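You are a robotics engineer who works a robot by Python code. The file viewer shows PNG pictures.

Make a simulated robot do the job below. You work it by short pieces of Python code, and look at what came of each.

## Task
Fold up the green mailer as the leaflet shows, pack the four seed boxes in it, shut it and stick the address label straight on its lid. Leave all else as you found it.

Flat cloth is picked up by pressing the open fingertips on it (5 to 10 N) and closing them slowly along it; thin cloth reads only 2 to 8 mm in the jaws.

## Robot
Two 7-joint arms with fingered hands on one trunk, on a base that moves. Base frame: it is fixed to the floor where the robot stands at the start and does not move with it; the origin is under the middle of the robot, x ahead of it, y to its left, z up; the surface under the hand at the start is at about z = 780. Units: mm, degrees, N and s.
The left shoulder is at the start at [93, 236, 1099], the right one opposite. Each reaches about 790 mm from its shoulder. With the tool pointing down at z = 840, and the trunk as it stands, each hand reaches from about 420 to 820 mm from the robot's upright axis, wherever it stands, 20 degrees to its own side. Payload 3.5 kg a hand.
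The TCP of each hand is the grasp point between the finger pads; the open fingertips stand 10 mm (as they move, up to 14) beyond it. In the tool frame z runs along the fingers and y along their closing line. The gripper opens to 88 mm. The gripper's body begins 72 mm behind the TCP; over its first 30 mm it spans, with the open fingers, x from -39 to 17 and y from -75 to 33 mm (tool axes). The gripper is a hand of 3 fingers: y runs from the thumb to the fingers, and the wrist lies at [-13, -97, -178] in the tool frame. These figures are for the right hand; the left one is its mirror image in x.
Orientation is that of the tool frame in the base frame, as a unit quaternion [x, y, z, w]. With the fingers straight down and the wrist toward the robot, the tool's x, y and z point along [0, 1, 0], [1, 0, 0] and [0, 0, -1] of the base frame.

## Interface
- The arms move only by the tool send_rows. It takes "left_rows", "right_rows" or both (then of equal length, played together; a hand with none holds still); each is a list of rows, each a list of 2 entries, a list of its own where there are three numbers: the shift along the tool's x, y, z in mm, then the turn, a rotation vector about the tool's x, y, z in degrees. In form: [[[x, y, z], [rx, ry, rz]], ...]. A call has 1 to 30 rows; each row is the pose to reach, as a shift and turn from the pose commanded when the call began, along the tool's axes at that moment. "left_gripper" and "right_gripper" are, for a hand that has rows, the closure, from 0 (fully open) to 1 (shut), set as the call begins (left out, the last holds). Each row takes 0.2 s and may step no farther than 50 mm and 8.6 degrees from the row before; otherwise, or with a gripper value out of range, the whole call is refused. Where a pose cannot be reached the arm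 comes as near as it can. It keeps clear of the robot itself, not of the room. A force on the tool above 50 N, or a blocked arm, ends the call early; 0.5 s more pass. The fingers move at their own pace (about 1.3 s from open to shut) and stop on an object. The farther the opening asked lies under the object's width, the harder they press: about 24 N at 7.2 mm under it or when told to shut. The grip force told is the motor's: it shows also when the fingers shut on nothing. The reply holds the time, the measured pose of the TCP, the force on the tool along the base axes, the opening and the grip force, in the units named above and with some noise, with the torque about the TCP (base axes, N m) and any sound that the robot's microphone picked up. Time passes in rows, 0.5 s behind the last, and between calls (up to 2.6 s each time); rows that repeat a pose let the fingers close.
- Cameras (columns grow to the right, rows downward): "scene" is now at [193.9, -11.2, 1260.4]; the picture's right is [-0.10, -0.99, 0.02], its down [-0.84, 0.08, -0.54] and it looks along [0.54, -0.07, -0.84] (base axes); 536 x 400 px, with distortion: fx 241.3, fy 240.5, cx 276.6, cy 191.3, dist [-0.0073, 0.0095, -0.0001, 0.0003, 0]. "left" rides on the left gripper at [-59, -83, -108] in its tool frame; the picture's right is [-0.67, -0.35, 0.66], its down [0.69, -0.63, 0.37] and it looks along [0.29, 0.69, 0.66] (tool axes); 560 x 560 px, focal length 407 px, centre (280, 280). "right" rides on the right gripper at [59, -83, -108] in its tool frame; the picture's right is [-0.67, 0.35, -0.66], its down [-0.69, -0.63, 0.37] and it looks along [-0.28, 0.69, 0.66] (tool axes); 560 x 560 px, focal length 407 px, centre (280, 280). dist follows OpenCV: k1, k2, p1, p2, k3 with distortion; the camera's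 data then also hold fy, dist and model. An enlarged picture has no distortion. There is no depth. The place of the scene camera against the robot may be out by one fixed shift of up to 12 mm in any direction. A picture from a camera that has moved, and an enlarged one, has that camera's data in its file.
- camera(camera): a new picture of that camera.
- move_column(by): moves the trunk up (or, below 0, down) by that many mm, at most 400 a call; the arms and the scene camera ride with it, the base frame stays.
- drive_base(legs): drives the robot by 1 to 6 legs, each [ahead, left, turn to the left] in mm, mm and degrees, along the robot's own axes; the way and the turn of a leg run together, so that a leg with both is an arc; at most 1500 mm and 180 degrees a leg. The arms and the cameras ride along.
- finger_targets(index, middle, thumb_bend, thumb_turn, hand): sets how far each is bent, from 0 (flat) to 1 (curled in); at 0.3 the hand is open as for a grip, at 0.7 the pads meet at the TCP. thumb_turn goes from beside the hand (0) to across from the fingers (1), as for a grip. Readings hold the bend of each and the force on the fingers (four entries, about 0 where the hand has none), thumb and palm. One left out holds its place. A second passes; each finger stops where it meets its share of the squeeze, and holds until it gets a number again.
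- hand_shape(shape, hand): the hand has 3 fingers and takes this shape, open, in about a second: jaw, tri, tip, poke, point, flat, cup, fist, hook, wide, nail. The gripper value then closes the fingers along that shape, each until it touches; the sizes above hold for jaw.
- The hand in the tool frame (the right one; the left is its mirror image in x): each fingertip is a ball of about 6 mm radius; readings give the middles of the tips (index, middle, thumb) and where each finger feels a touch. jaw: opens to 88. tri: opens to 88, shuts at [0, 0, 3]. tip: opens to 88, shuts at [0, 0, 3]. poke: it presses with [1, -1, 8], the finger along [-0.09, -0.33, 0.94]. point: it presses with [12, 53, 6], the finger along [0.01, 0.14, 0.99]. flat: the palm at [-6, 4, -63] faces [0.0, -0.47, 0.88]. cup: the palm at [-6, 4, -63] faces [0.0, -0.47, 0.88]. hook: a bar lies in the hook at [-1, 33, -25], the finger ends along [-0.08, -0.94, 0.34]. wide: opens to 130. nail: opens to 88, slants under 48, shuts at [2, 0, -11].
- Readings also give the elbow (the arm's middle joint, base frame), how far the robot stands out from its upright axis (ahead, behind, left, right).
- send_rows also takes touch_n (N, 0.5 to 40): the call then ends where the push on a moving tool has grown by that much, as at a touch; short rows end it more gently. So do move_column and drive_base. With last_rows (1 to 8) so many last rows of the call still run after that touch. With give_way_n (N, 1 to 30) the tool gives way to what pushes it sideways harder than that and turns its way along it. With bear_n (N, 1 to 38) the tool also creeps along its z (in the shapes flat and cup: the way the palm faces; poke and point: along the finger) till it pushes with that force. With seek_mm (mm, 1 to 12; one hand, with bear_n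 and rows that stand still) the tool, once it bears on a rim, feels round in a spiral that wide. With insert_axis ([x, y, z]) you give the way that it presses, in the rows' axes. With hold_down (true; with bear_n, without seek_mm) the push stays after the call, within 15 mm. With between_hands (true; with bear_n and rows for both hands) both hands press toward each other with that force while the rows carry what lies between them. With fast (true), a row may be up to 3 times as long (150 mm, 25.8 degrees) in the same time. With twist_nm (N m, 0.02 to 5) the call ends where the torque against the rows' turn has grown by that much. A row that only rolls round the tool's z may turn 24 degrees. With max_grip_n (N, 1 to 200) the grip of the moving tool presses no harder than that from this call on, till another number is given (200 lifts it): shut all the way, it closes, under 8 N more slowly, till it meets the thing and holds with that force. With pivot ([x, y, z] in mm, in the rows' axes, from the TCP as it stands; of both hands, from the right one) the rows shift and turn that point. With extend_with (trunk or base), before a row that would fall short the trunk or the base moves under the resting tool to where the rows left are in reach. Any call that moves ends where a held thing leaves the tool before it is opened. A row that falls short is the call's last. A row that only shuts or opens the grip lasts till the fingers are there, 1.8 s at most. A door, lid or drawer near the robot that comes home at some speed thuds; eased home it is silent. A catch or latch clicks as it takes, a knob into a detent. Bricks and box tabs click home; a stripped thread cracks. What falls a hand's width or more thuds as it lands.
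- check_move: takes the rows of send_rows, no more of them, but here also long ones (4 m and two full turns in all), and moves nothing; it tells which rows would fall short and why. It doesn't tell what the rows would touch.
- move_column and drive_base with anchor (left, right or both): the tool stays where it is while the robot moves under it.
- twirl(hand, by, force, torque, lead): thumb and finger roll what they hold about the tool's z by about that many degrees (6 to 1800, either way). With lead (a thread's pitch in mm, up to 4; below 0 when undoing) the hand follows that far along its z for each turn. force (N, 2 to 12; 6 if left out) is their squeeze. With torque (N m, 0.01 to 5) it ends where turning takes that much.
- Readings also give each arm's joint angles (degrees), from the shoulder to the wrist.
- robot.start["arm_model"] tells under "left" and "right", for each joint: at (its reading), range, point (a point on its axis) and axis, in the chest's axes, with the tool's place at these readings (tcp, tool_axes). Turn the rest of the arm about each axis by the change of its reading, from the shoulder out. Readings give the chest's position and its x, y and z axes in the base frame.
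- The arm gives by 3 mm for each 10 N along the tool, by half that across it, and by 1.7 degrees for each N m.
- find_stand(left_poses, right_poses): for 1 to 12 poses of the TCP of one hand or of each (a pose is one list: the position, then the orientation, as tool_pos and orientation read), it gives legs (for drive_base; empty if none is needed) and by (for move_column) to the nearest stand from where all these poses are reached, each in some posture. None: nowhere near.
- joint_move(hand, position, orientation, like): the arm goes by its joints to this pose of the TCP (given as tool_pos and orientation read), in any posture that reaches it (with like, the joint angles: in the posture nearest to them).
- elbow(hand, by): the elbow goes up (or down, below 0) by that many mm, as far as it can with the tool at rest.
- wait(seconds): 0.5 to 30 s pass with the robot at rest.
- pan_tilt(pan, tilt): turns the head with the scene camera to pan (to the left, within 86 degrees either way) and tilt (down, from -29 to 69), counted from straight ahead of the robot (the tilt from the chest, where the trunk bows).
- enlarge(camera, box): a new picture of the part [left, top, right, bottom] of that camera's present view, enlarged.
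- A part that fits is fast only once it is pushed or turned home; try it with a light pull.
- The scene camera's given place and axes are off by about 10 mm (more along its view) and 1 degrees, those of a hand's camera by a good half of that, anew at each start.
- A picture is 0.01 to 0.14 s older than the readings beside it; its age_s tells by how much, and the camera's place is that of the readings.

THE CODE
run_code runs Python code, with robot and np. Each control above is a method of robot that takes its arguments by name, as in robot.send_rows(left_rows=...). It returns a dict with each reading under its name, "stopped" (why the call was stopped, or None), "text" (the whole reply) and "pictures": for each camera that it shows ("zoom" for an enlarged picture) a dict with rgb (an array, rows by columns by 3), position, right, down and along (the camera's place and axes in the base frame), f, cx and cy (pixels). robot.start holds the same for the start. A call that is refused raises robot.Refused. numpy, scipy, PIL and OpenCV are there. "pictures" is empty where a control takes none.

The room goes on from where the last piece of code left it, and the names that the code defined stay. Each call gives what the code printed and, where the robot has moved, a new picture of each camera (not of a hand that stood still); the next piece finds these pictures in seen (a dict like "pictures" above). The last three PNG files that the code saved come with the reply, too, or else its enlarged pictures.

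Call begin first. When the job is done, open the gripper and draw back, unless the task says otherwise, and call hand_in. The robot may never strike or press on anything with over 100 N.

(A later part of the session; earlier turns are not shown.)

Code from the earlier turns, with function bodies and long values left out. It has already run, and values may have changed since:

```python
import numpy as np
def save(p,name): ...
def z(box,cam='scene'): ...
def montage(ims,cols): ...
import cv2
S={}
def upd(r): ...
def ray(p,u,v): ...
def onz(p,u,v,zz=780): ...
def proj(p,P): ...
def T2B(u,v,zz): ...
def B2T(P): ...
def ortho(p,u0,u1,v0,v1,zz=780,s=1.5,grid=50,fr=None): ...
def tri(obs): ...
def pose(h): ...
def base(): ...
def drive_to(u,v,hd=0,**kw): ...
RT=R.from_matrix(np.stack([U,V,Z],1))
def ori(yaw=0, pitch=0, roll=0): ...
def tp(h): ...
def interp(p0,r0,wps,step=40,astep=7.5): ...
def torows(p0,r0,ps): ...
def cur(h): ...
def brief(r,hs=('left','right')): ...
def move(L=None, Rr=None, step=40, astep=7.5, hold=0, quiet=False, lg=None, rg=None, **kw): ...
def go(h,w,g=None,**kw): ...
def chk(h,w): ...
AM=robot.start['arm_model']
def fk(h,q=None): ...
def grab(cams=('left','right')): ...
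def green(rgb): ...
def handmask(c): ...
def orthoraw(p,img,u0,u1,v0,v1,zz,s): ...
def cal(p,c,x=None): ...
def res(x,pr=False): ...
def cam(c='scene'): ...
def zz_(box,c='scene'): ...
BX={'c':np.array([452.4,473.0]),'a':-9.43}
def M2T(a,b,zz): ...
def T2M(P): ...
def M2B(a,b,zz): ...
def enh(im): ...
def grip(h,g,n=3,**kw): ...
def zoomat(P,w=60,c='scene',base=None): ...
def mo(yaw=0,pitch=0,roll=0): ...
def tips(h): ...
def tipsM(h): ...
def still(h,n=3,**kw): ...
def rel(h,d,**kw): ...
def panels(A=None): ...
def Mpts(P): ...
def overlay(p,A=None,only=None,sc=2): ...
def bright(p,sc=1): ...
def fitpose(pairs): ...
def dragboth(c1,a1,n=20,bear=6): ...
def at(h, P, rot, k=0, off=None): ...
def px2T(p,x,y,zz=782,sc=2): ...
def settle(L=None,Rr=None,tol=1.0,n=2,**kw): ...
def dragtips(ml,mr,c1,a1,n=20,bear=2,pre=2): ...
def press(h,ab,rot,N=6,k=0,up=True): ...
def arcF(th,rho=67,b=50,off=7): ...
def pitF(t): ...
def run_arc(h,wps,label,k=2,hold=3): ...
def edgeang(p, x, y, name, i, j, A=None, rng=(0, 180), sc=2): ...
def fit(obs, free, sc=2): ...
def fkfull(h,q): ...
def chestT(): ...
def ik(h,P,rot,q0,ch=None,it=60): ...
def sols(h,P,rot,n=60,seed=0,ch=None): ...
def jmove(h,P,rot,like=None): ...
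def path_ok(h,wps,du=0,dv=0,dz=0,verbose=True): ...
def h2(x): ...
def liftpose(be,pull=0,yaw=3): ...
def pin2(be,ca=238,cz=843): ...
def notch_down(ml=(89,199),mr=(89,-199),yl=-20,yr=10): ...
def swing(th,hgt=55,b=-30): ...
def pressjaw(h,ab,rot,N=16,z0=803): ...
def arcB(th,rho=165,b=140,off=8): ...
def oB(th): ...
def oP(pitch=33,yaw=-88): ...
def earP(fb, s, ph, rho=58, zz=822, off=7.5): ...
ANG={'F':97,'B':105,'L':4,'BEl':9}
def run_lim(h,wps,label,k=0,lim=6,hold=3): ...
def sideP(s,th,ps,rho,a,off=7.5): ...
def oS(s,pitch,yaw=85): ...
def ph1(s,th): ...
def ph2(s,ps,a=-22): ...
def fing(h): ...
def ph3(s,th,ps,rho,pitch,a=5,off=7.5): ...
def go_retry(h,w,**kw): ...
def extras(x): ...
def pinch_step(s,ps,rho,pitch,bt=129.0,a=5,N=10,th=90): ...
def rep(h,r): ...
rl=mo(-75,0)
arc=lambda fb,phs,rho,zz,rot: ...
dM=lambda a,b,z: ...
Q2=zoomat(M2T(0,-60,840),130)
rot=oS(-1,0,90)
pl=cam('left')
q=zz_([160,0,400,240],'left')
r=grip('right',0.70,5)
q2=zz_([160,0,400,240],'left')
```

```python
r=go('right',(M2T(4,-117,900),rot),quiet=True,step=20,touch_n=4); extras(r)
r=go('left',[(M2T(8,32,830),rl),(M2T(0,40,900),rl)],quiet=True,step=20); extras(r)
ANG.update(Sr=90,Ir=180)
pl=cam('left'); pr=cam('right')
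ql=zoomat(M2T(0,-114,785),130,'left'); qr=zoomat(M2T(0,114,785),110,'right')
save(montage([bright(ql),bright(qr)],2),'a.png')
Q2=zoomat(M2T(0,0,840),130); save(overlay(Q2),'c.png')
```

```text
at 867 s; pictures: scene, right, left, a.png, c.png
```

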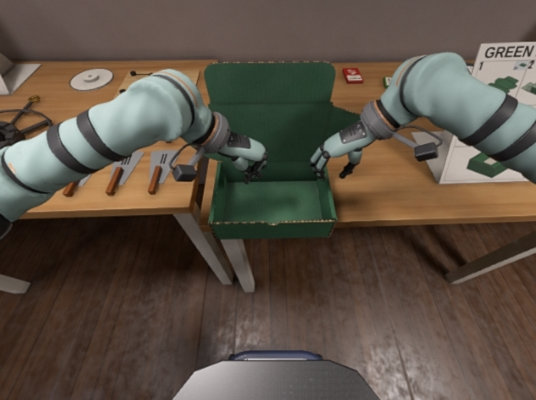

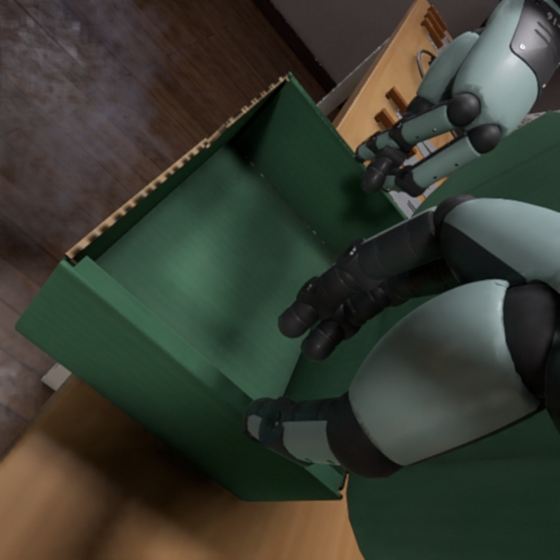

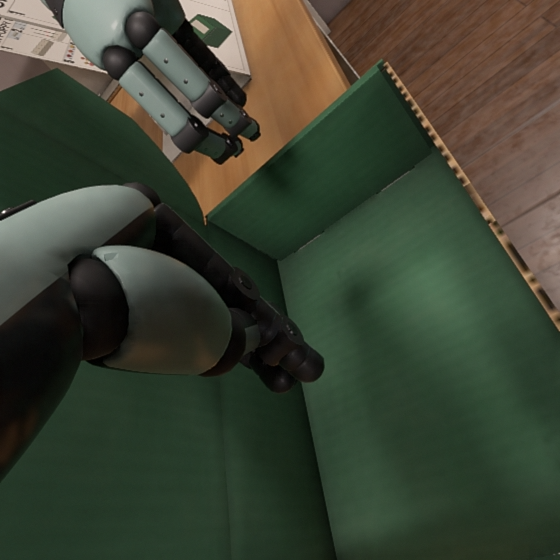

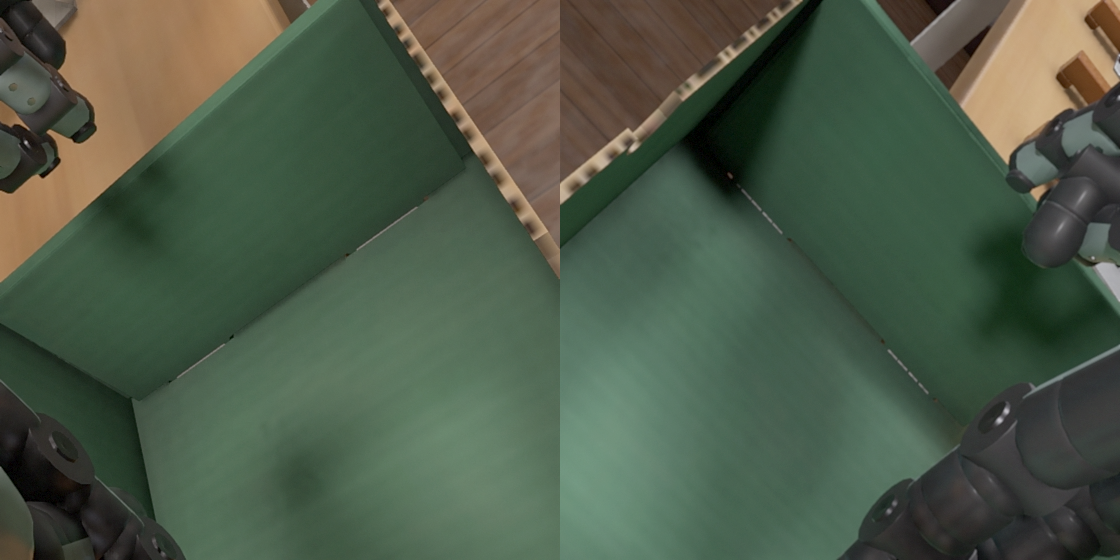

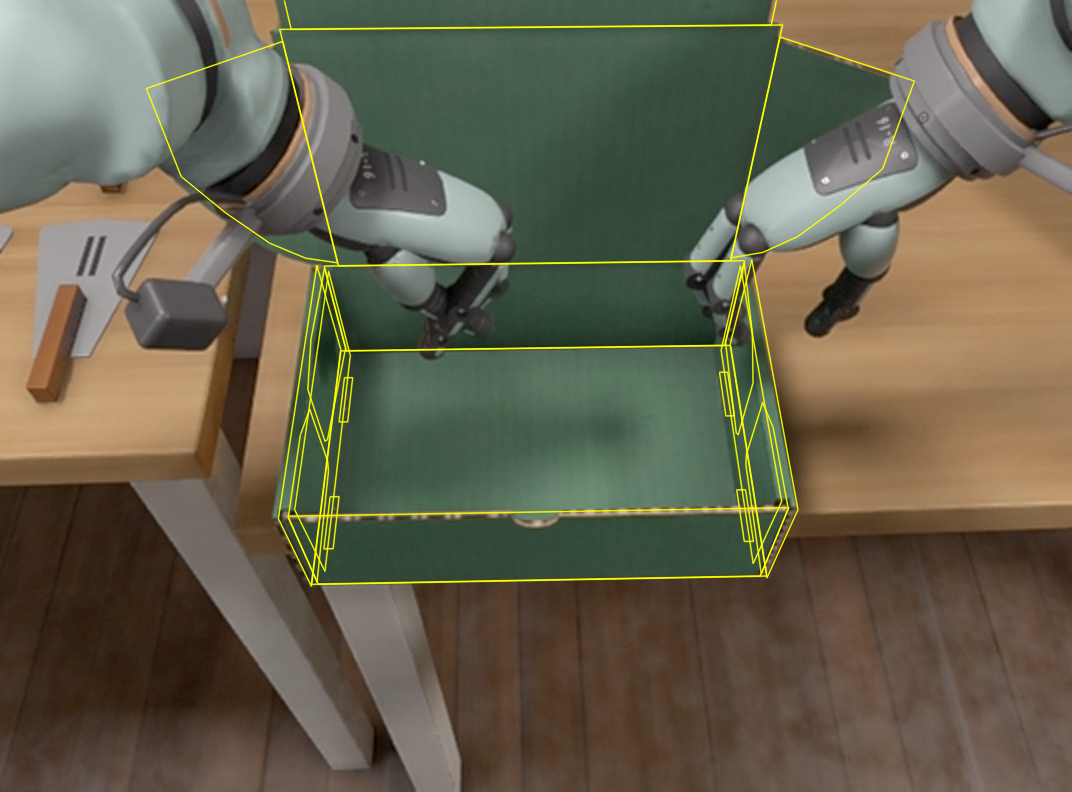

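```python
def fitbox(Q,obs,free=('u','v','a')): fit([(Q,)+o for o in obs],list(free))
fitbox(Q2,[('F',3,311,585),('F',2,285,517),('F',1,785,509),('F',0,759,576),('L',2,276,30),('floor',(1,2),560,348)])
rL=oS(1,0,90); rRr=oS(-1,0,90)
grip('left',0.68,4)
move(L=[(M2T(10,118,900),rL)],Rr=[(M2T(10,-118,900),rRr)],quiet=True)
settle((M2T(10,118,900),rL),(M2T(10,-118,900),rRr))
r=move(L=[(M2T(10,118,835),rL)],Rr=[(M2T(10,-118,835),rRr)],quiet=True,step=10,touch_n=3); extras(r)
r=upd(robot.send_rows(left_rows=[[[0,0,0],[0,0,0]]]*7,right_rows=[[[0,0,0],[0,0,0]]]*7,left_gripper=1.0,right_gripper=1.0,max_grip_n=4))
rep('left',r); rep('right',r)
```

```text
{'u': np.float64(315.5), 'v': np.float64(591.9), 'a': np.float64(-0.5)} res [ 1.8 -0.1 -0.6  0.   0.1 -0.2 -1.   0.5 -0.2 -0.1  0.1]
left p [327.1 708.5 856.4] z [ 0.  0. -1.] y [-0.01 -1.   -0.  ] F [ 1.7 -0.1  0.9] gap 7.3 ff [0.1, 0.0, 0.0, 0.1, 0.0, 0.1] elb [ 146. 1016.  987.]
right p [324.3 472.9 856. ] z [ 0. -0. -1.] y [ 0.01  1.   -0.  ] F [-0.2  0.  -0.3] gap 24.4 ff [0.0, 0.0, 0.0, 0.0, 0.1, 0.0] elb [ 134.  173. 1002.]
STOPPED stopped in row 6 (left hand): the force on the tool changed by as much as was asked; the commanded pose now lies on the row's line, as far along as the tool got
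   left joints allow a turn about the tool's z of : [70.0, -120.0]
   right joints allow a turn about the tool's z of : [130.0, -70.0]
   stopped in row 6 (left hand) : the force on the tool changed by as much as was asked; the commanded pose now lies on the row's line, as far along as the tool got
    stopped in row 6 (left hand) the force on the tool changed by as much as was asked; the commanded pose now lies on the row's line, as far along as the tool got
[[124.4, 860.1], [124.6, 862.7], [103.5, 864.9]] gap 0.4 [0.0, 9.2, 0.0, 0.0, 0.0, 0.0] [-0.4  2.5  8.1] None
[[-111.2, 853.0], [-111.8, 851.8], [-130.3, 853.6]] gap 4.1 [1.8, 2.9, 0.1, 0.0, 4.9, 0.0] [ 0.3 -0.1  0.1] None
at 887 s; pictures: scene, right, left
```

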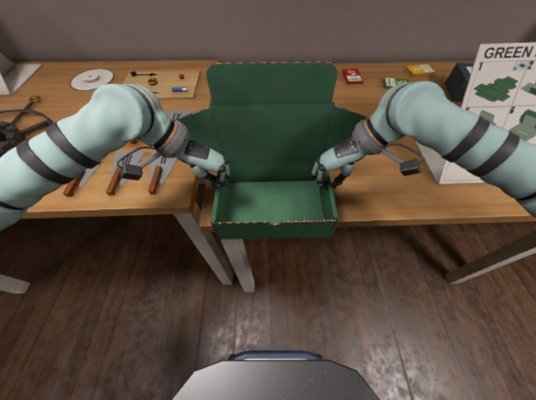

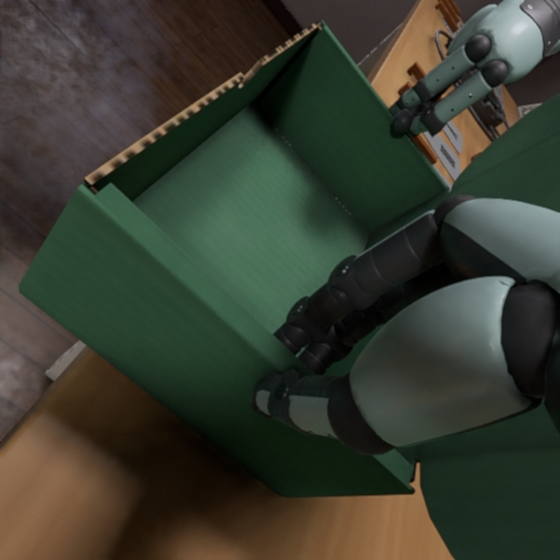

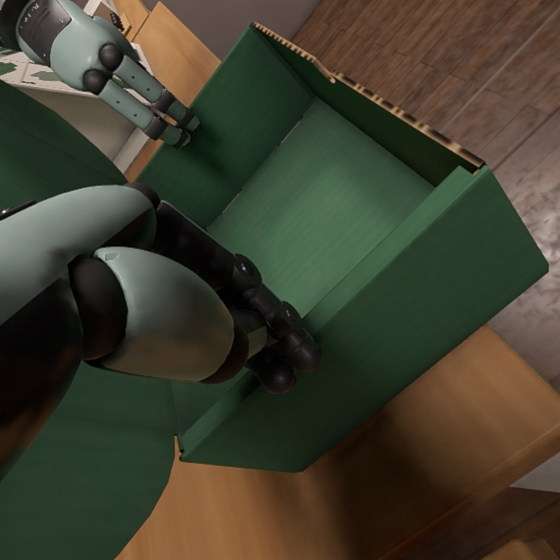

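```python
r=go('left',(M2T(10,118,900),rL),quiet=True,step=15); extras(r)
r=grip('left',0.0,8,max_grip_n=24); print(S['left_fingertips'],S['left_finger_gap'])
r=grip('left',0.66,6); print(S['left_fingertips'],S['left_finger_gap'])
```

```text
[[-4.4, 49.7, 2.6], [9.2, 49.6, 2.9], [-0.5, -50.2, 0.6]] 82.9
[[-4.4, 20.8, 3.1], [9.3, 20.4, 3.8], [-0.2, -21.5, 2.7]] 29.9
at 897 s; pictures: scene, left
```

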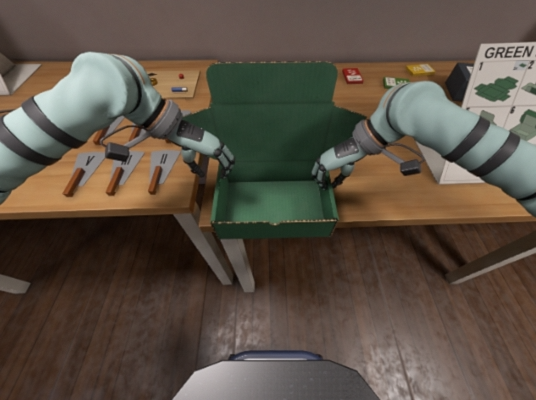

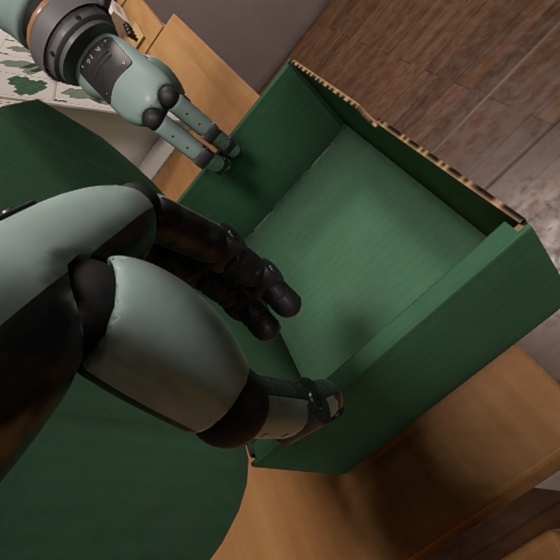

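```python
BX['c']=BX['c']+np.array([0,-2.5])
grip('right',0.66,4)
r=move(L=[(M2T(10,118,830),rL)],Rr=[(M2T(10,-118,830),rRr)],quiet=True,step=10,touch_n=3); extras(r)
if not r['stopped']:
    r=upd(robot.send_rows(left_rows=[[[0,0,0],[0,0,0]]]*7,right_rows=[[[0,0,0],[0,0,0]]]*7,left_gripper=1.0,right_gripper=1.0,max_grip_n=4))
    rep('left',r); rep('right',r)
    pl_,pr_=tp('left')[0],tp('right')[0]
    r=move(L=[(pl_+[60,0,0],rL)],Rr=[(pr_+[60,0,0],rRr)],quiet=True,step=8,hold=2,touch_n=6); rep('left',r); rep('right',r)
    BX['c']=BX['c']+((tp('left')[0]-pl_+tp('right')[0]-pr_)/2)[:2]
    r=upd(robot.send_rows(left_rows=[[[0,0,0],[0,0,0]]]*4,right_rows=[[[0,0,0],[0,0,0]]]*4,left_gripper=0.62,right_gripper=0.62))
    print(S['left_finger_gap'],S['right_finger_gap'])
Q2=zoomat(M2T(0,0,840),130); save(overlay(Q2),'c.png')
```

```text
[[108.6, 825.9], [107.8, 827.5], [128.2, 827.6]] gap 10.9 [1.9, 0.3, 0.1, 0.0, 2.4, 0.0] [ 0.2  0.  -0.1] None
[[-107.2, 826.5], [-106.7, 825.4], [-124.4, 827.6]] gap 5.3 [2.1, 2.2, 0.1, 0.0, 4.4, 0.0] [-0.1  0.   0.1] None
[[108.8, 825.8], [108.1, 827.4], [128.4, 827.5]] gap 10.8 [1.9, 0.4, 0.1, 0.0, 2.4, 0.0] [ 0.7 -0.3  0.2] None
[[-109.2, 828.5], [-108.8, 827.3], [-126.7, 829.1]] gap 5.8 [2.1, 2.0, 0.0, 0.1, 4.1, 0.0] [ 0.3  0.2 -0.3] None
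32.8 33.3
at 910 s; pictures: scene, right, left, c.png
```

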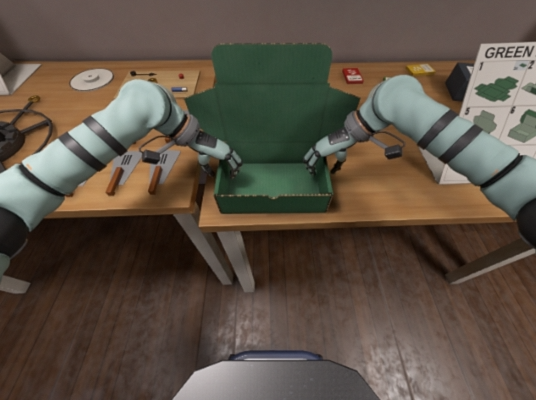

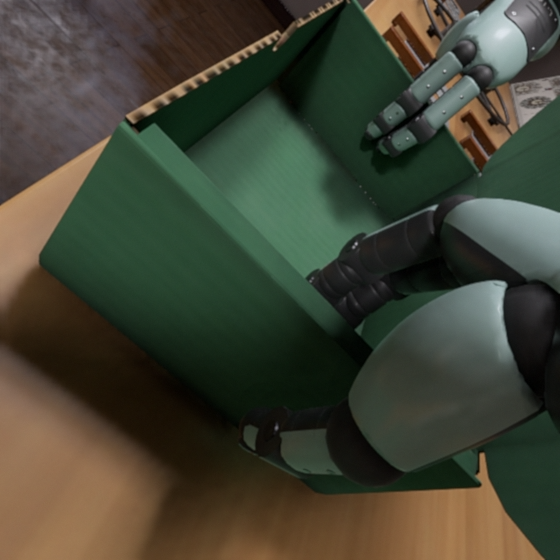

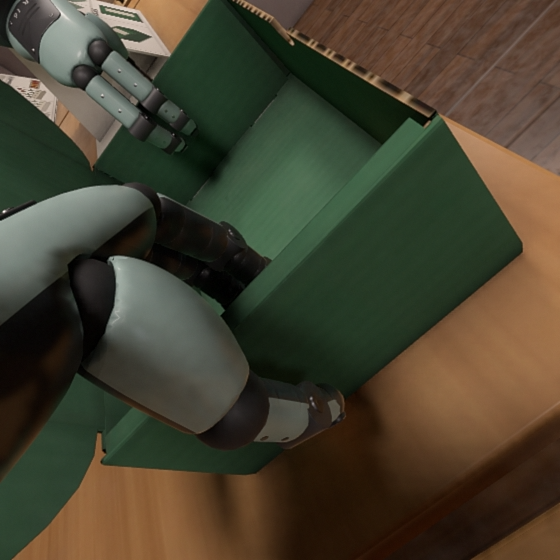

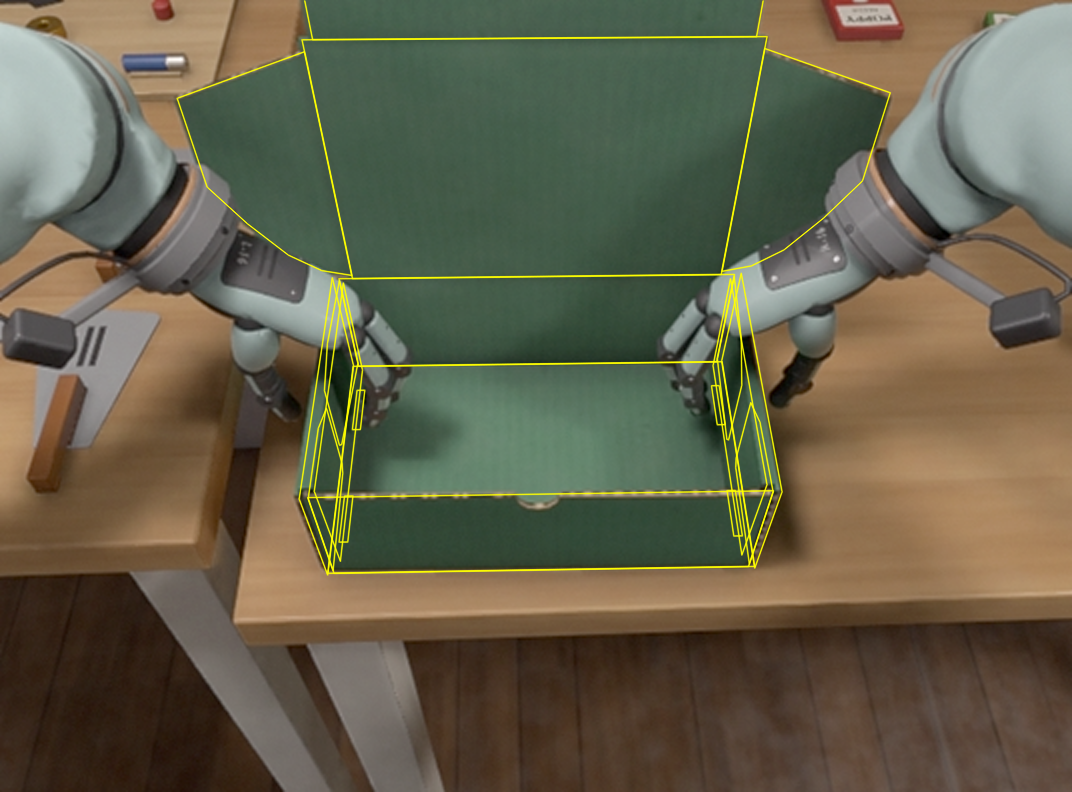

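```python
move(L=[(M2T(10,118,900),rL),(M2T(-120,260,930),mo(-60,0))],Rr=[(M2T(10,-118,900),rRr),(M2T(-150,-230,930),mo(60,0))],quiet=True,step=25)
upd(robot.pan_tilt(pan=-25,tilt=25))
ps=cam('scene'); save(bright(ps,2),'a.png')
Qs=zoomat((800,110,790),70,base=ps); save(bright(Qs,2),'c.png'); print(BX, base())
```

```text
{'c': array([377.41275443, 587.93756105]), 'a': np.float64(-0.5319523256861639)} (array([-176.88852914,  603.69640405]), np.float64(-2.099999999999998))
at 914 s; pictures: scene, right, left, a.png, c.png
```

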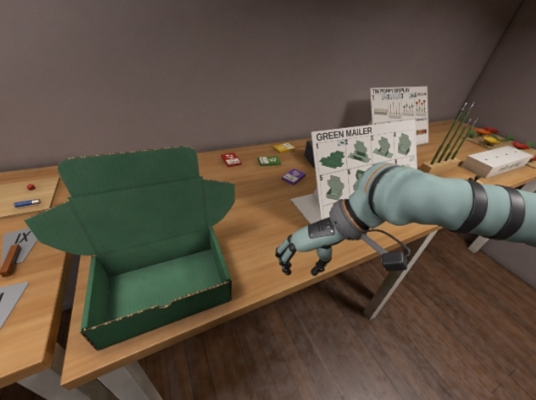

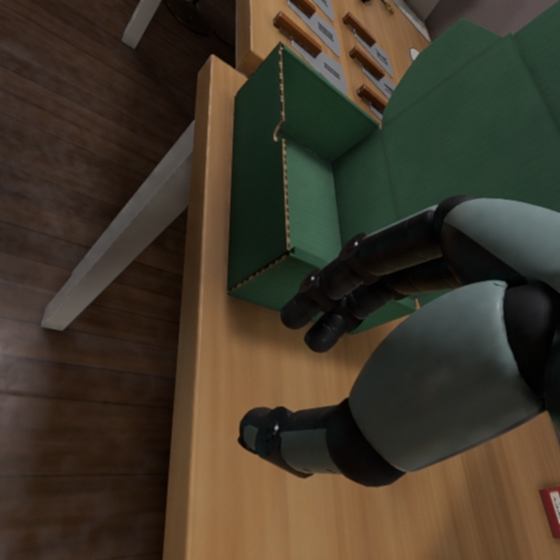

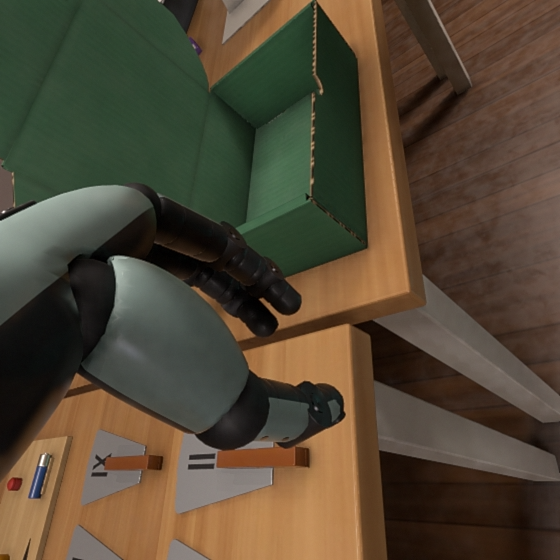

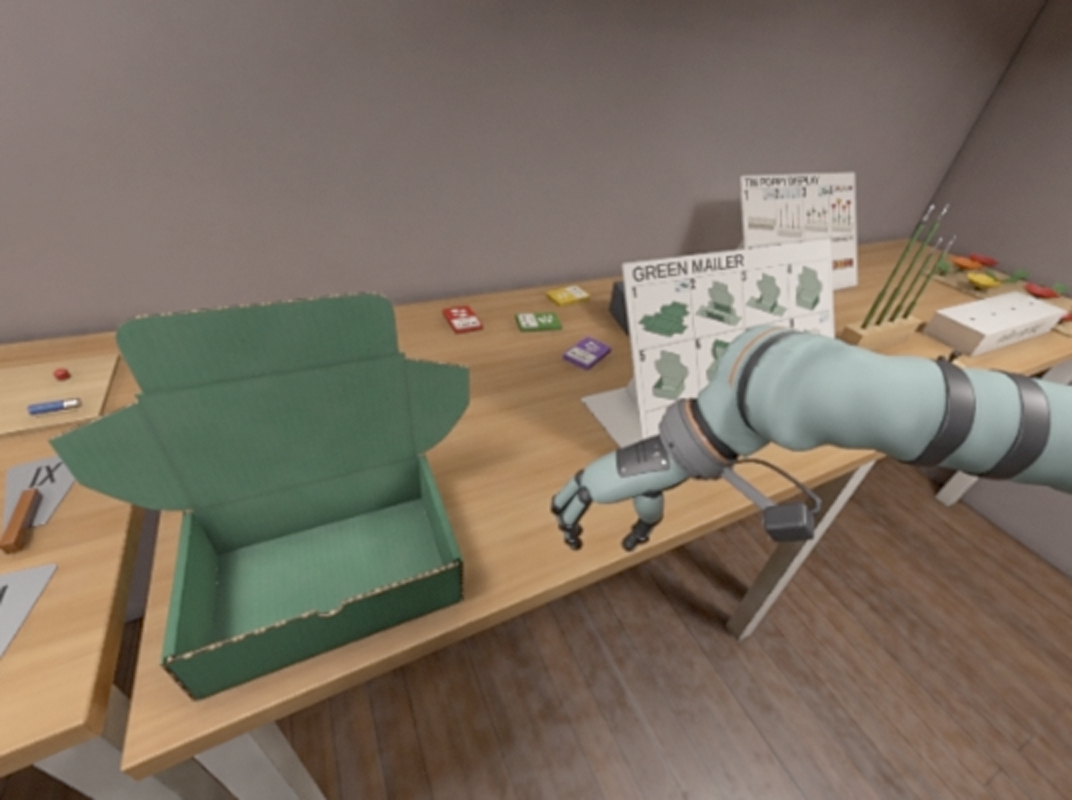

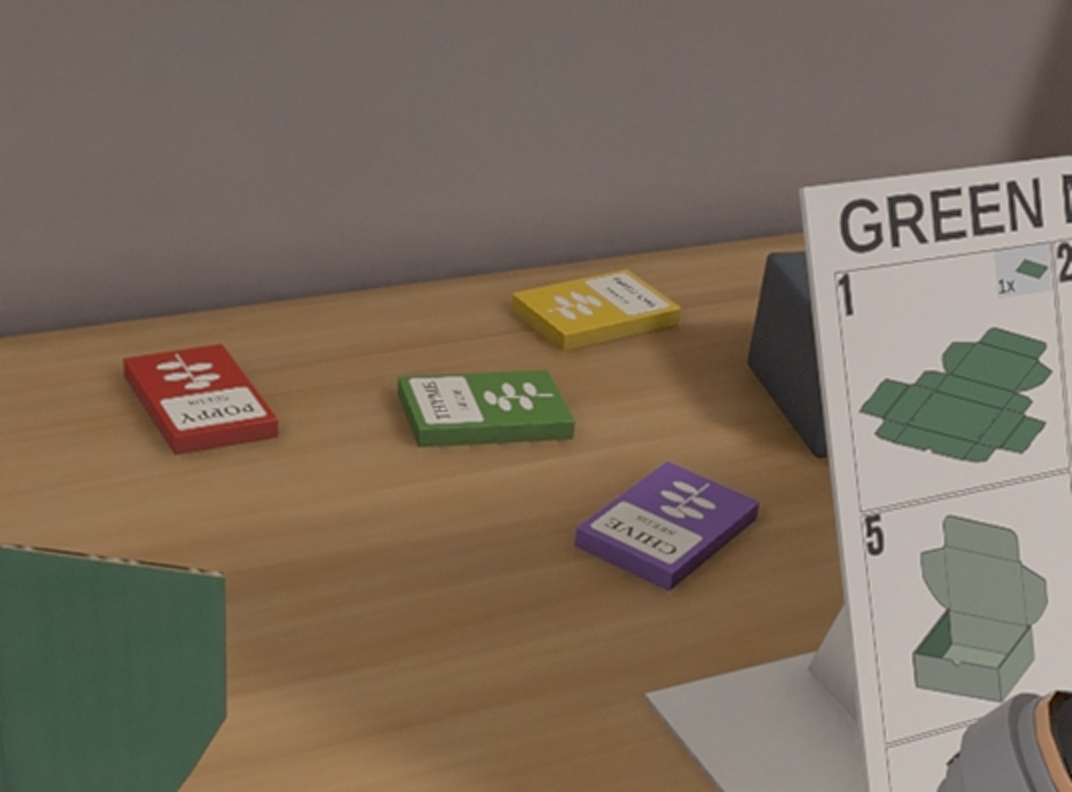

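```python
def rectfit(Q,pts,zz,sc=2):
    P=np.array([px2T(Q,x,y,zz,sc) for x,y in pts]); c=P.mean(0)
    e1=(P[1]-P[0]+P[2]-P[3])/2; e2=(P[3]-P[0]+P[2]-P[1])/2
    if np.linalg.norm(e1)<np.linalg.norm(e2): e1,e2=e2,e1
    a1=np.degrees(np.arctan2(e1[1],e1[0])); a2=np.degrees(np.arctan2(e2[1],e2[0]))
    a1=(a1+90)%180-90; a2=a1+((a2+90-a1+90)%180-90)
    print('c',c.round(1),'L',np.linalg.norm(e1).round(1),'W',np.linalg.norm(e2).round(1),'long dir',round(a1,1),round(a2,1)); return c,(a1+a2)/2
def height(Q,top,bot,sc=2,z0=780):
    b=px2T(Q,*bot,z0,sc); zs=np.arange(z0,z0+150,0.25); d=[np.linalg.norm(px2T(Q,*top,zz,sc)-b) for zz in zs]; return zs[int(np.argmin(d))]-z0
print(height(Qs,(174,434),(176,452)),height(Qs,(418,430),(419,447)),height(Qs,(563,333),(564,350)),height(Qs,(670,571),(670,590)))
SD={}
for n,pts in dict(poppy=[(123,354),(220,345),(277,420),(174,434)],thyme=[(398,377),(549,370),(574,423),(418,430)],oregano=[(513,292),(629,269),(680,307),(563,333)],chive=[(668,462),(759,502),(670,571),(576,528)]).items():
    print(n,end=' '); SD[n]=rectfit(Qs,pts,793)
print('leaflet foot',px2T(Qs,646,693,781),'dispenser',px2T(Qs,748,362,780),px2T(Qs,818,455,780),height(Qs,(768,252),(748,362)),'table back',px2T(Qs,0,337,780),px2T(Qs,790,235,780))
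print(S['trunk travel left (down, up)'],S['stands out'],S['chest position'])
```

```text
11.0 10.5 11.0 11.25
poppy c [859.5 289.5] L 86.8 W 54.8 long dir 1.5 -3.2
thyme c [803.7 144. ] L 87.3 W 57.4 long dir 78.8 77.7
oregano c [894.1  26.5] L 87.0 W 55.4 long dir -83.3 -83.5
chive c [671.4 101.4] L 86.5 W 55.5 long dir -62.1 -60.4
leaflet foot [560.40210949 174.53515751] dispenser [819.42661632 -39.66935941] [715.07449147 -21.98907998] 72.0 table back [964.77329777 371.60919336] [ 967.62371353 -164.74329526]
[-166.0, 289.0] [471.0, 253.0, 599.0, 594.0] [87.7, 609.4, 1080.3]
at 914 s; pictures: none, as the robot has not moved
```

```python
def poseL(P,rot): return [float(x) for x in T2B(*P)]+[float(x) for x in (RT*rot).as_quat()]
def fs(h,ps_):
    r=robot.find_stand(**{h+'_poses':[poseL(*p) for p in ps_]}); return r
for nm,P,yaw in(('oregano',(894,27,790),7),('thyme',(804,144,790),-12),('chive',(671,101,790),29),('poppy',(860,290,790),90)):
    for h in('right','left'):
        r=fs(h,[(P,ori(yaw if (nm!='poppy' or h=='right') else -90,0))]); print(nm,h,r if not isinstance(r,dict) else r['text'].replace('\n',' | '))
print(AM['right'])
```

```text
oregano right legs: [[300.0, -375.0, 0.0], [0.0, 0.0, 15.0]] | by: -100.0
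oregano left legs: [[300.0, -375.0, 0.0], [0.0, 0.0, -90.0]] | by: 0.0
thyme right legs: [[300.0, -150.0, 0.0]] | by: -100.0
thyme left legs: [[225.0, -375.0, 0.0], [0.0, 0.0, -30.0]] | by: -100.0
chive right legs: [[225.0, -150.0, 0.0]] | by: -100.0
chive left legs: [[300.0, -450.0, 0.0]] | by: -100.0
poppy right legs: [[300.0, -450.0, 0.0], [0.0, 0.0, 90.0]] | by: 0.0
poppy left legs: [[300.0, -150.0, 0.0], [0.0, 0.0, -90.0]] | by: 0.0
{'at': [84.43, 81.68, -56.87, 120.34, -137.59, 90.64, -144.53], 'range': [[-66.0, 170.0], [-23.0, 147.0], [-147.0, 147.0], [2.0, 144.0], [-164.0, 164.0], [-164.0, 164.0], [-172.0, 172.0]], 'point': [[35.6, -172.6, 0.6], [55.3, -234.6, 17.9], [93.9, -313.6, 38.6], [207.3, -484.0, 96.8], [273.4, -420.1, 124.3], [366.3, -253.1, 159.8], [407.9, -253.1, 123.9]], 'axis': [[-0.0012, -0.9552, 0.2959], [-0.0934, -0.2945, -0.9511], [0.4277, -0.8745, 0.2288], [-0.4132, 0.036, 0.9099], [0.4778, 0.8592, 0.183], [0.0504, 0.7048, -0.7076], [0.757, -0.0004, -0.6534]], 'slides': [False, False, False, False, False, False, False], 'tcp': [498.6, -240.5, 6.5], 'tool_axes': [[0.0001, 1.0, -0.0006], [0.9774, 0.0001, 0.2114], [0.2114, -0.0006, -0.9774]]}
at 914 s; pictures: scene
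```

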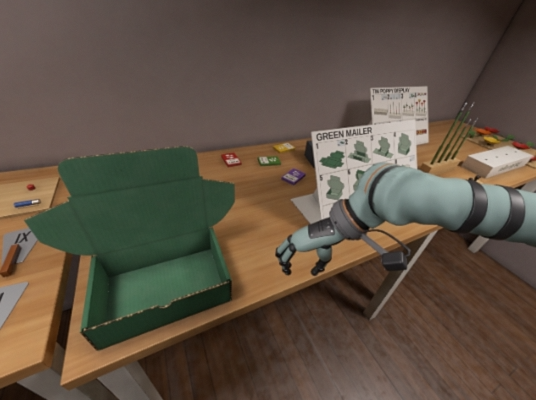

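```python
def rob(P):
    # T -> robot frame
    c,hd=base(); t=np.radians(hd); d=np.array(P[:2])-c; return np.array([d[0]*np.cos(t)+d[1]*np.sin(t),-d[0]*np.sin(t)+d[1]*np.cos(t),P[2]])
def Rb2T(x,y,zz):
    c,hd=base(); t=np.radians(hd); return np.array([c[0]+x*np.cos(t)-y*np.sin(t),c[1]+x*np.sin(t)+y*np.cos(t),zz])
move(L=[((150,880,980),ori(-45,0))],Rr=[((150,330,980),ori(45,0))],quiet=True,step=30)
TR=[]
def rec():
    C,c=chestT(); TR.append((S['trunk travel left (down, up)'][0],rob(c),np.degrees(np.arcsin(-C[2,0])))); print(TR[-1])
rec()
for by in(-80,-80,160,100,100,-200):
    r=upd(robot.move_column(by=by)); rec(); print('   ',r['stopped'],tp('left')[0].round(),tp('right')[0].round(),S['stands out'])
```

```text
(-166.0, array([  31.04089886,   -2.36275218, 1094.2       ]), np.float64(11.981743078547922))
(-94.0, array([  70.66915057,   -1.15375814, 1001.4       ]), np.float64(19.60294554679518))
    None [168. 879. 865.] [159. 327. 868.] [399.0, 253.0, 608.0, 609.0]
(-14.0, array([115.48404804,  -1.63848948, 904.9       ]), np.float64(28.82264637412986))
    None [185. 880. 727.] [179. 326. 731.] [421.0, 253.0, 601.0, 603.0]
(-174.0, array([ 3.45467383e+01, -6.42551665e-01,  1.09400000e+03]), np.float64(12.028604620554463))
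    None [187. 881. 885.] [181. 326. 888.] [423.0, 253.0, 595.0, 578.0]
(-274.0, array([  -1.39179069,   -2.33728874, 1197.5       ]), np.float64(5.215385534157228))
    None [188. 880. 984.] [182. 327. 986.] [423.0, 253.0, 560.0, 551.0]
(-374.0, array([ -23.35936885,   -1.85199535, 1300.9       ]), np.float64(1.1459919983885924))
    None [ 187.  880. 1084.] [ 182.  325. 1086.] [423.0, 253.0, 552.0, 544.0]
(-174.0, array([  32.19638061,   -1.75871416, 1096.3       ]), np.float64(11.870479444885857))
    None [185. 879. 885.] [180. 326. 890.] [422.0, 253.0, 595.0, 576.0]
at 929 s; pictures: scene, right, left
```

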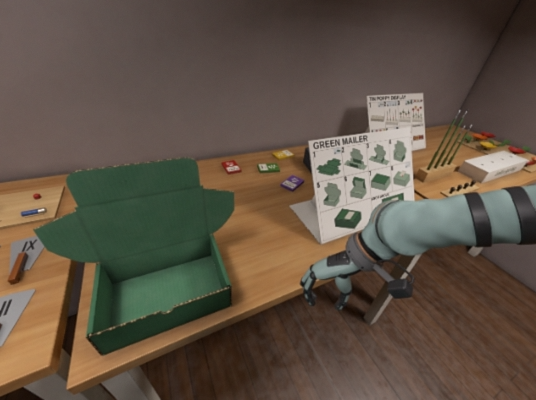

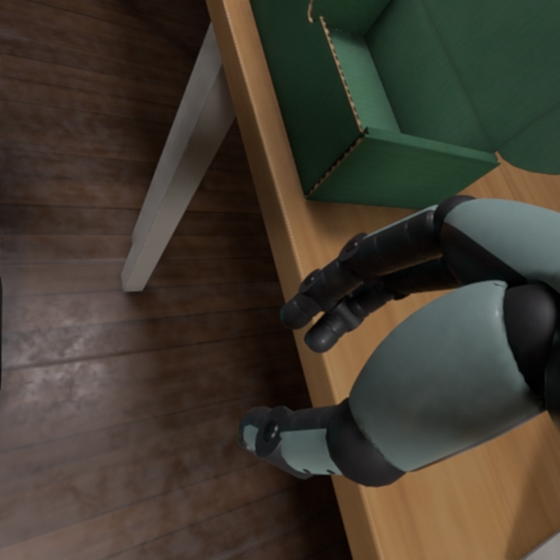

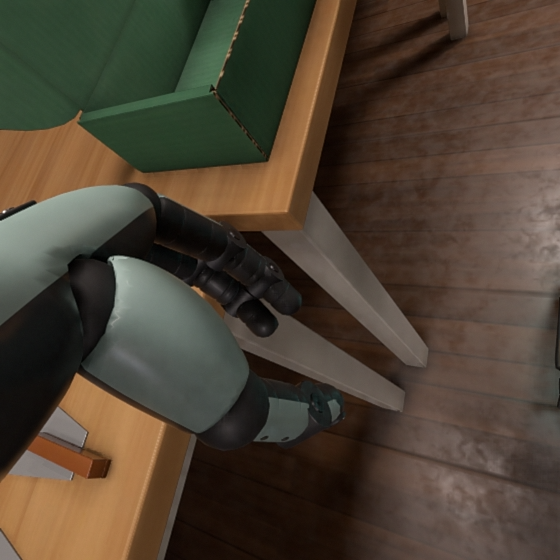

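```python
tgt=[(Rb2T(260,-360,860),ori(70,10)),(Rb2T(170,-380,830),ori(100,25))]
print(path_ok('right',tgt)); r=chk('right',tgt)
```

```text
True [-39.  68.  38. 128. 142. -77. -49.] margin 16.0 elb [-247.   87. 1045.]
False [ -41.   68.   27.  114.  164. -111.  -74.] margin 0.0 elb [-250.   89. 1043.]
False
right hand would fall short: row 2 (row 2: joint 5 at its end (1 is at the shoulder); short by 17.0 mm and 6.0 degrees; another posture of the arm reaches the last pose; with extend_with the robot looks for a place from which the rows are in reach)
right fingertips at the last pose, as now bent (base frame): [[59.0, 233.0, 835.0], [73.0, 230.0, 835.0], [56.0, 191.0, 816.0]]
at 929 s; pictures: scene
```

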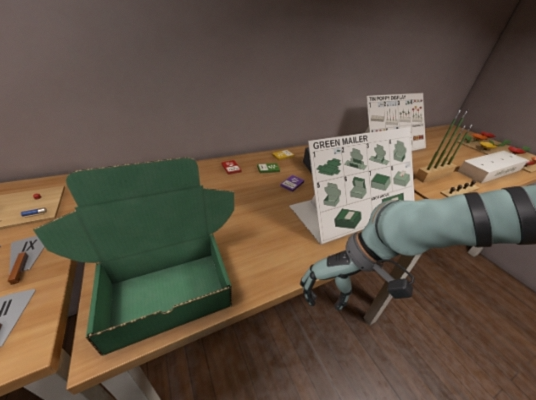

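```python
print(S['right_joint angles'])
tgt=[(Rb2T(300,-330,880),ori(75,5)),(Rb2T(260,-330,880),ori(110,10))]
ok=path_ok('right',tgt); r=chk('right',tgt)
if 'fall short' not in r['text']:
    go('right',tgt,quiet=True); pr=cam('right')
    im=bright(pr,2)
    for x in(0,100,200,300):
        P=np.array([T2B(*Rb2T(x,0,zz)) for zz in range(300,1101,100)]); q=(proj(pr,P)+.5)*2
        cv2.polylines(im,[q.astype(np.int32)],False,(255,255,0),1)
        for (xx,yy),zz in zip(q,range(300,1101,100)): cv2.circle(im,(int(xx),int(yy)),3,(255,0,0),-1); cv2.putText(im,'%d,%d'%(x,zz),(int(xx)+3,int(yy)),0,0.4,(255,255,255),1)
    save(im,'a.png')
```

```text
[-32.2, 121.0, 28.9, 128.0, 128.2, -37.5, -2.3]
True [-34.  85.  33. 128. 141. -69. -46.] margin 16.0 elb [-175.   62. 1093.]
True [-25.  92.  21. 123. 162. -92. -70.] margin 2.0 elb [-137.   59. 1110.]
every row is in reach
right fingertips at the last pose, as now bent (base frame): [[157.0, 244.0, 879.0], [171.0, 244.0, 879.0], [161.0, 198.0, 872.0]]
at 931 s; pictures: scene, right, a.png
```

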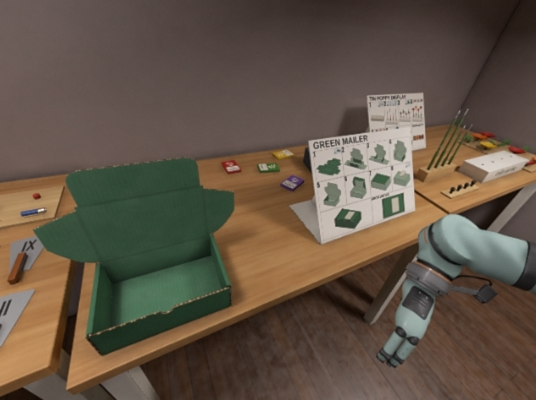

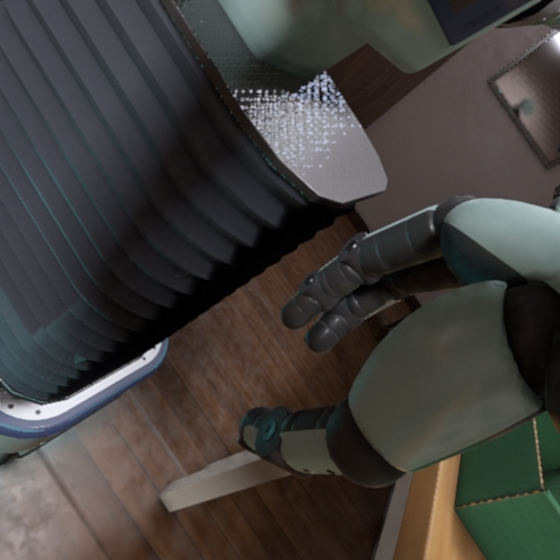

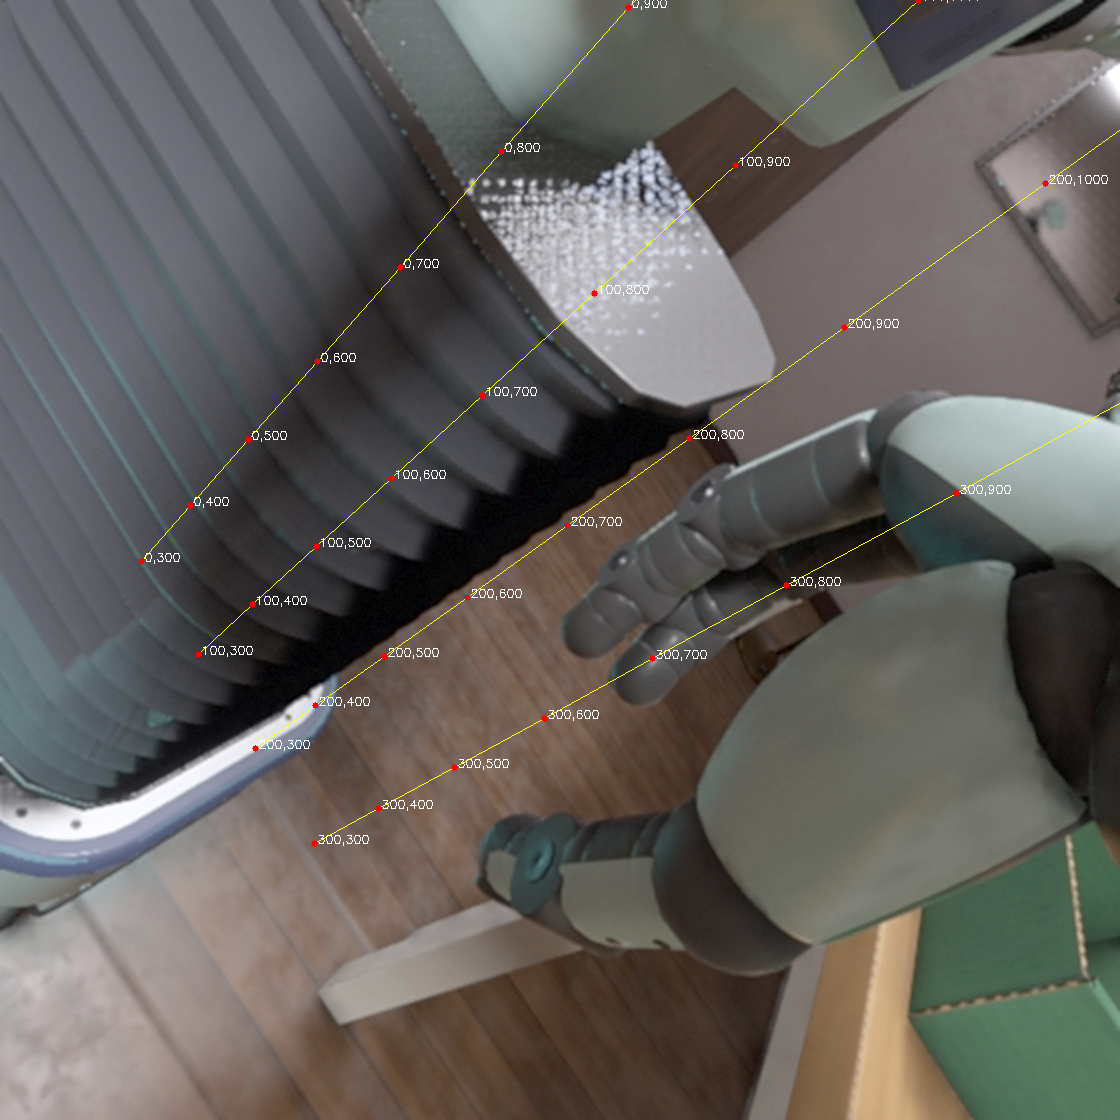

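```python
PR_side=pr
upd(robot.pan_tilt(pan=0,tilt=69)); Pd0=cam('scene')
upd(robot.pan_tilt(pan=-80,tilt=69)); Pd1=cam('scene')
save(bright(Pd0,2),'a.png'); save(bright(Pd1,2),'c.png')
```

```text
at 934 s; pictures: scene, a.png, c.png
```

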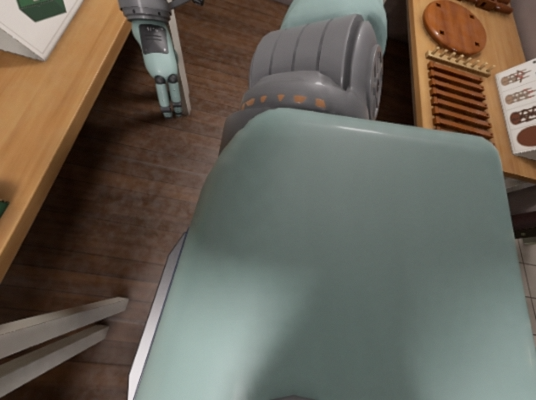

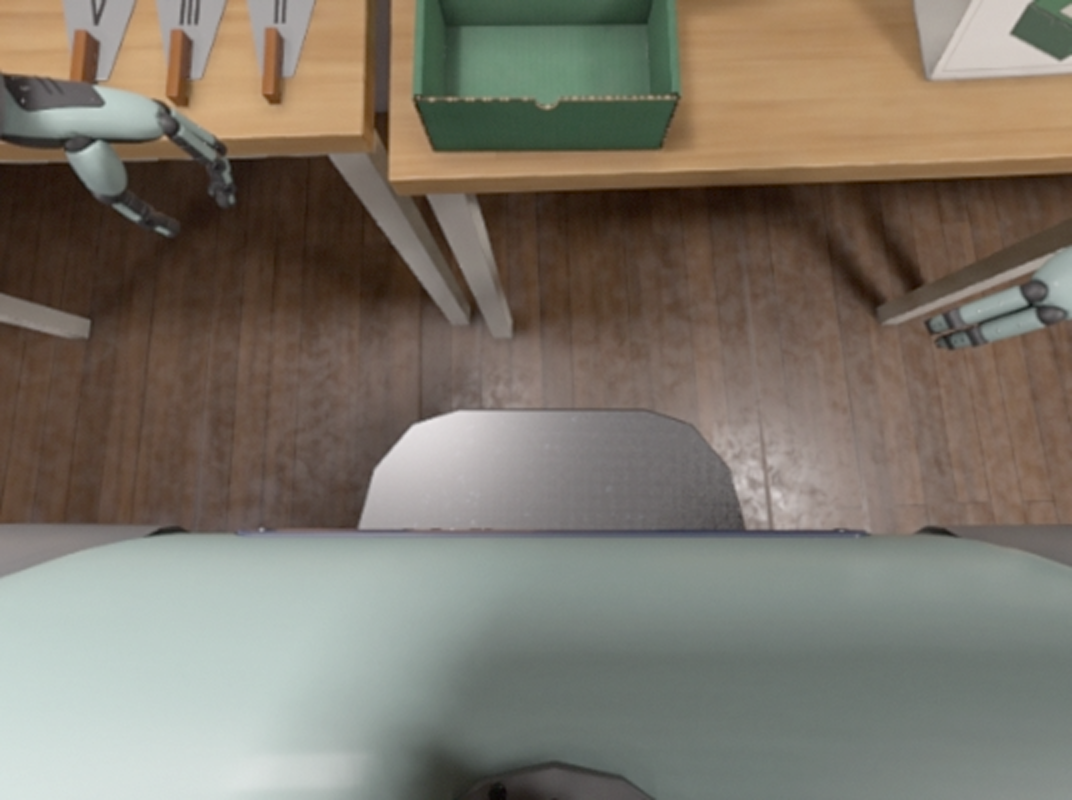

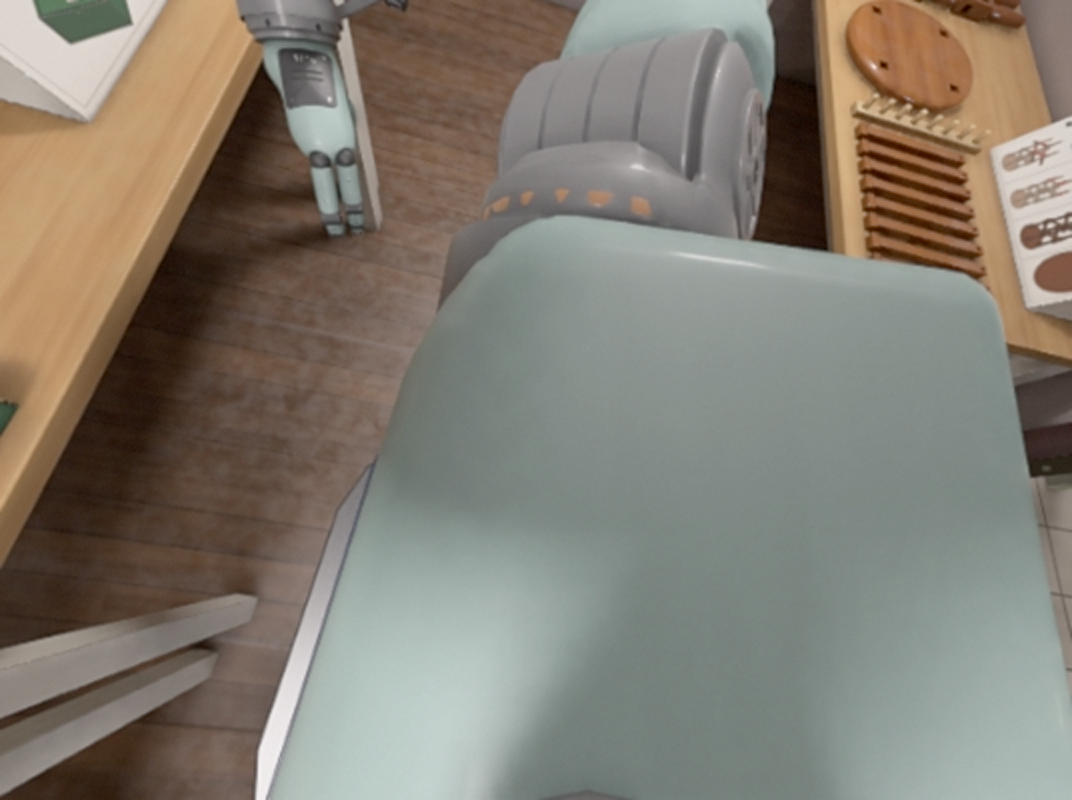

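```python
h2=lambda x,y:((x+.5)/2-.5,(y+.5)/2-.5)
for a_,b_ in(((648,409),(685,405)),((457,409),(772,376)),((692,426),(622,400))):
    X,res=tri([(Pd0,*h2(*a_)),(PR_side,*h2(*b_))]); print(rob(B2T(X)).round(),res)
zp=805
for q in[(457,409),(648,409),(413,424),(692,426),(374,469),(731,470),(359,529),(745,530)]: print(rob(np.r_[px2T(Pd0,*q,zp),zp]).round(),end=' ')
print('\nlegs',[px2T(Pd0,*q,0).round() for q in[(494,337),(512,337),(452,324),(470,324),(880,324),(90,337)]])
print('rear table',[px2T(Pd1,*q,780).round() for q in[(820,0),(845,255),(1010,345),(1070,360)]])
print('side plate edge in PR_side',[rob(np.r_[px2T(PR_side,*q,zp),zp]).round() for q in[(620,400),(545,330),(470,200),(400,90),(345,0)]])
print('base',[rob(np.r_[px2T(PR_side,*q,zz),zz]).round() for zz in (200,300) for q in[(335,690),(310,740),(100,870),(0,870)]])
upd(robot.pan_tilt(pan=-86,tilt=35)); Pa=cam('scene'); upd(robot.pan_tilt(pan=86,tilt=35)); Pb=cam('scene')
save(montage([bright(Pb),bright(Pa)],2),'a.png')
```

```text
[196. -84. 838.] [0.9, 1.7]
[194.  80. 838.] [1.4, 1.9]
[ 183. -123.  830.] [0.6, 1.2]
[199.  86. 805.] [201. -90. 805.] [185. 126. 805.] [ 185. -131.  805.] [144. 160. 805.] [ 146. -165.  805.] [ 91. 170. 805.] [  93. -175.  805.] 
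legs [array([301., 742.]), array([300., 694.]), array([340., 854.]), array([339., 806.]), array([ 309., -292.]), array([ 331., 1813.])]
rear table [array([-514., -458.]), array([-531.,   75.]), array([-788.,  151.]), array([-890.,  150.])]
side plate edge in PR_side [array([170., -66., 805.]), array([127., -95., 805.]), array([ 51., -86., 805.]), array([-15., -84., 805.]), array([-72., -80., 805.])]
base [array([181., 193., 200.]), array([216., 128., 200.]), array([ 218., -116.,  200.]), array([ 178., -176.,  200.]), array([189., 109., 300.]), array([219.,  53., 300.]), array([ 221., -159.,  300.]), array([ 186., -211.,  300.])]
at 939 s; pictures: scene, a.png
```

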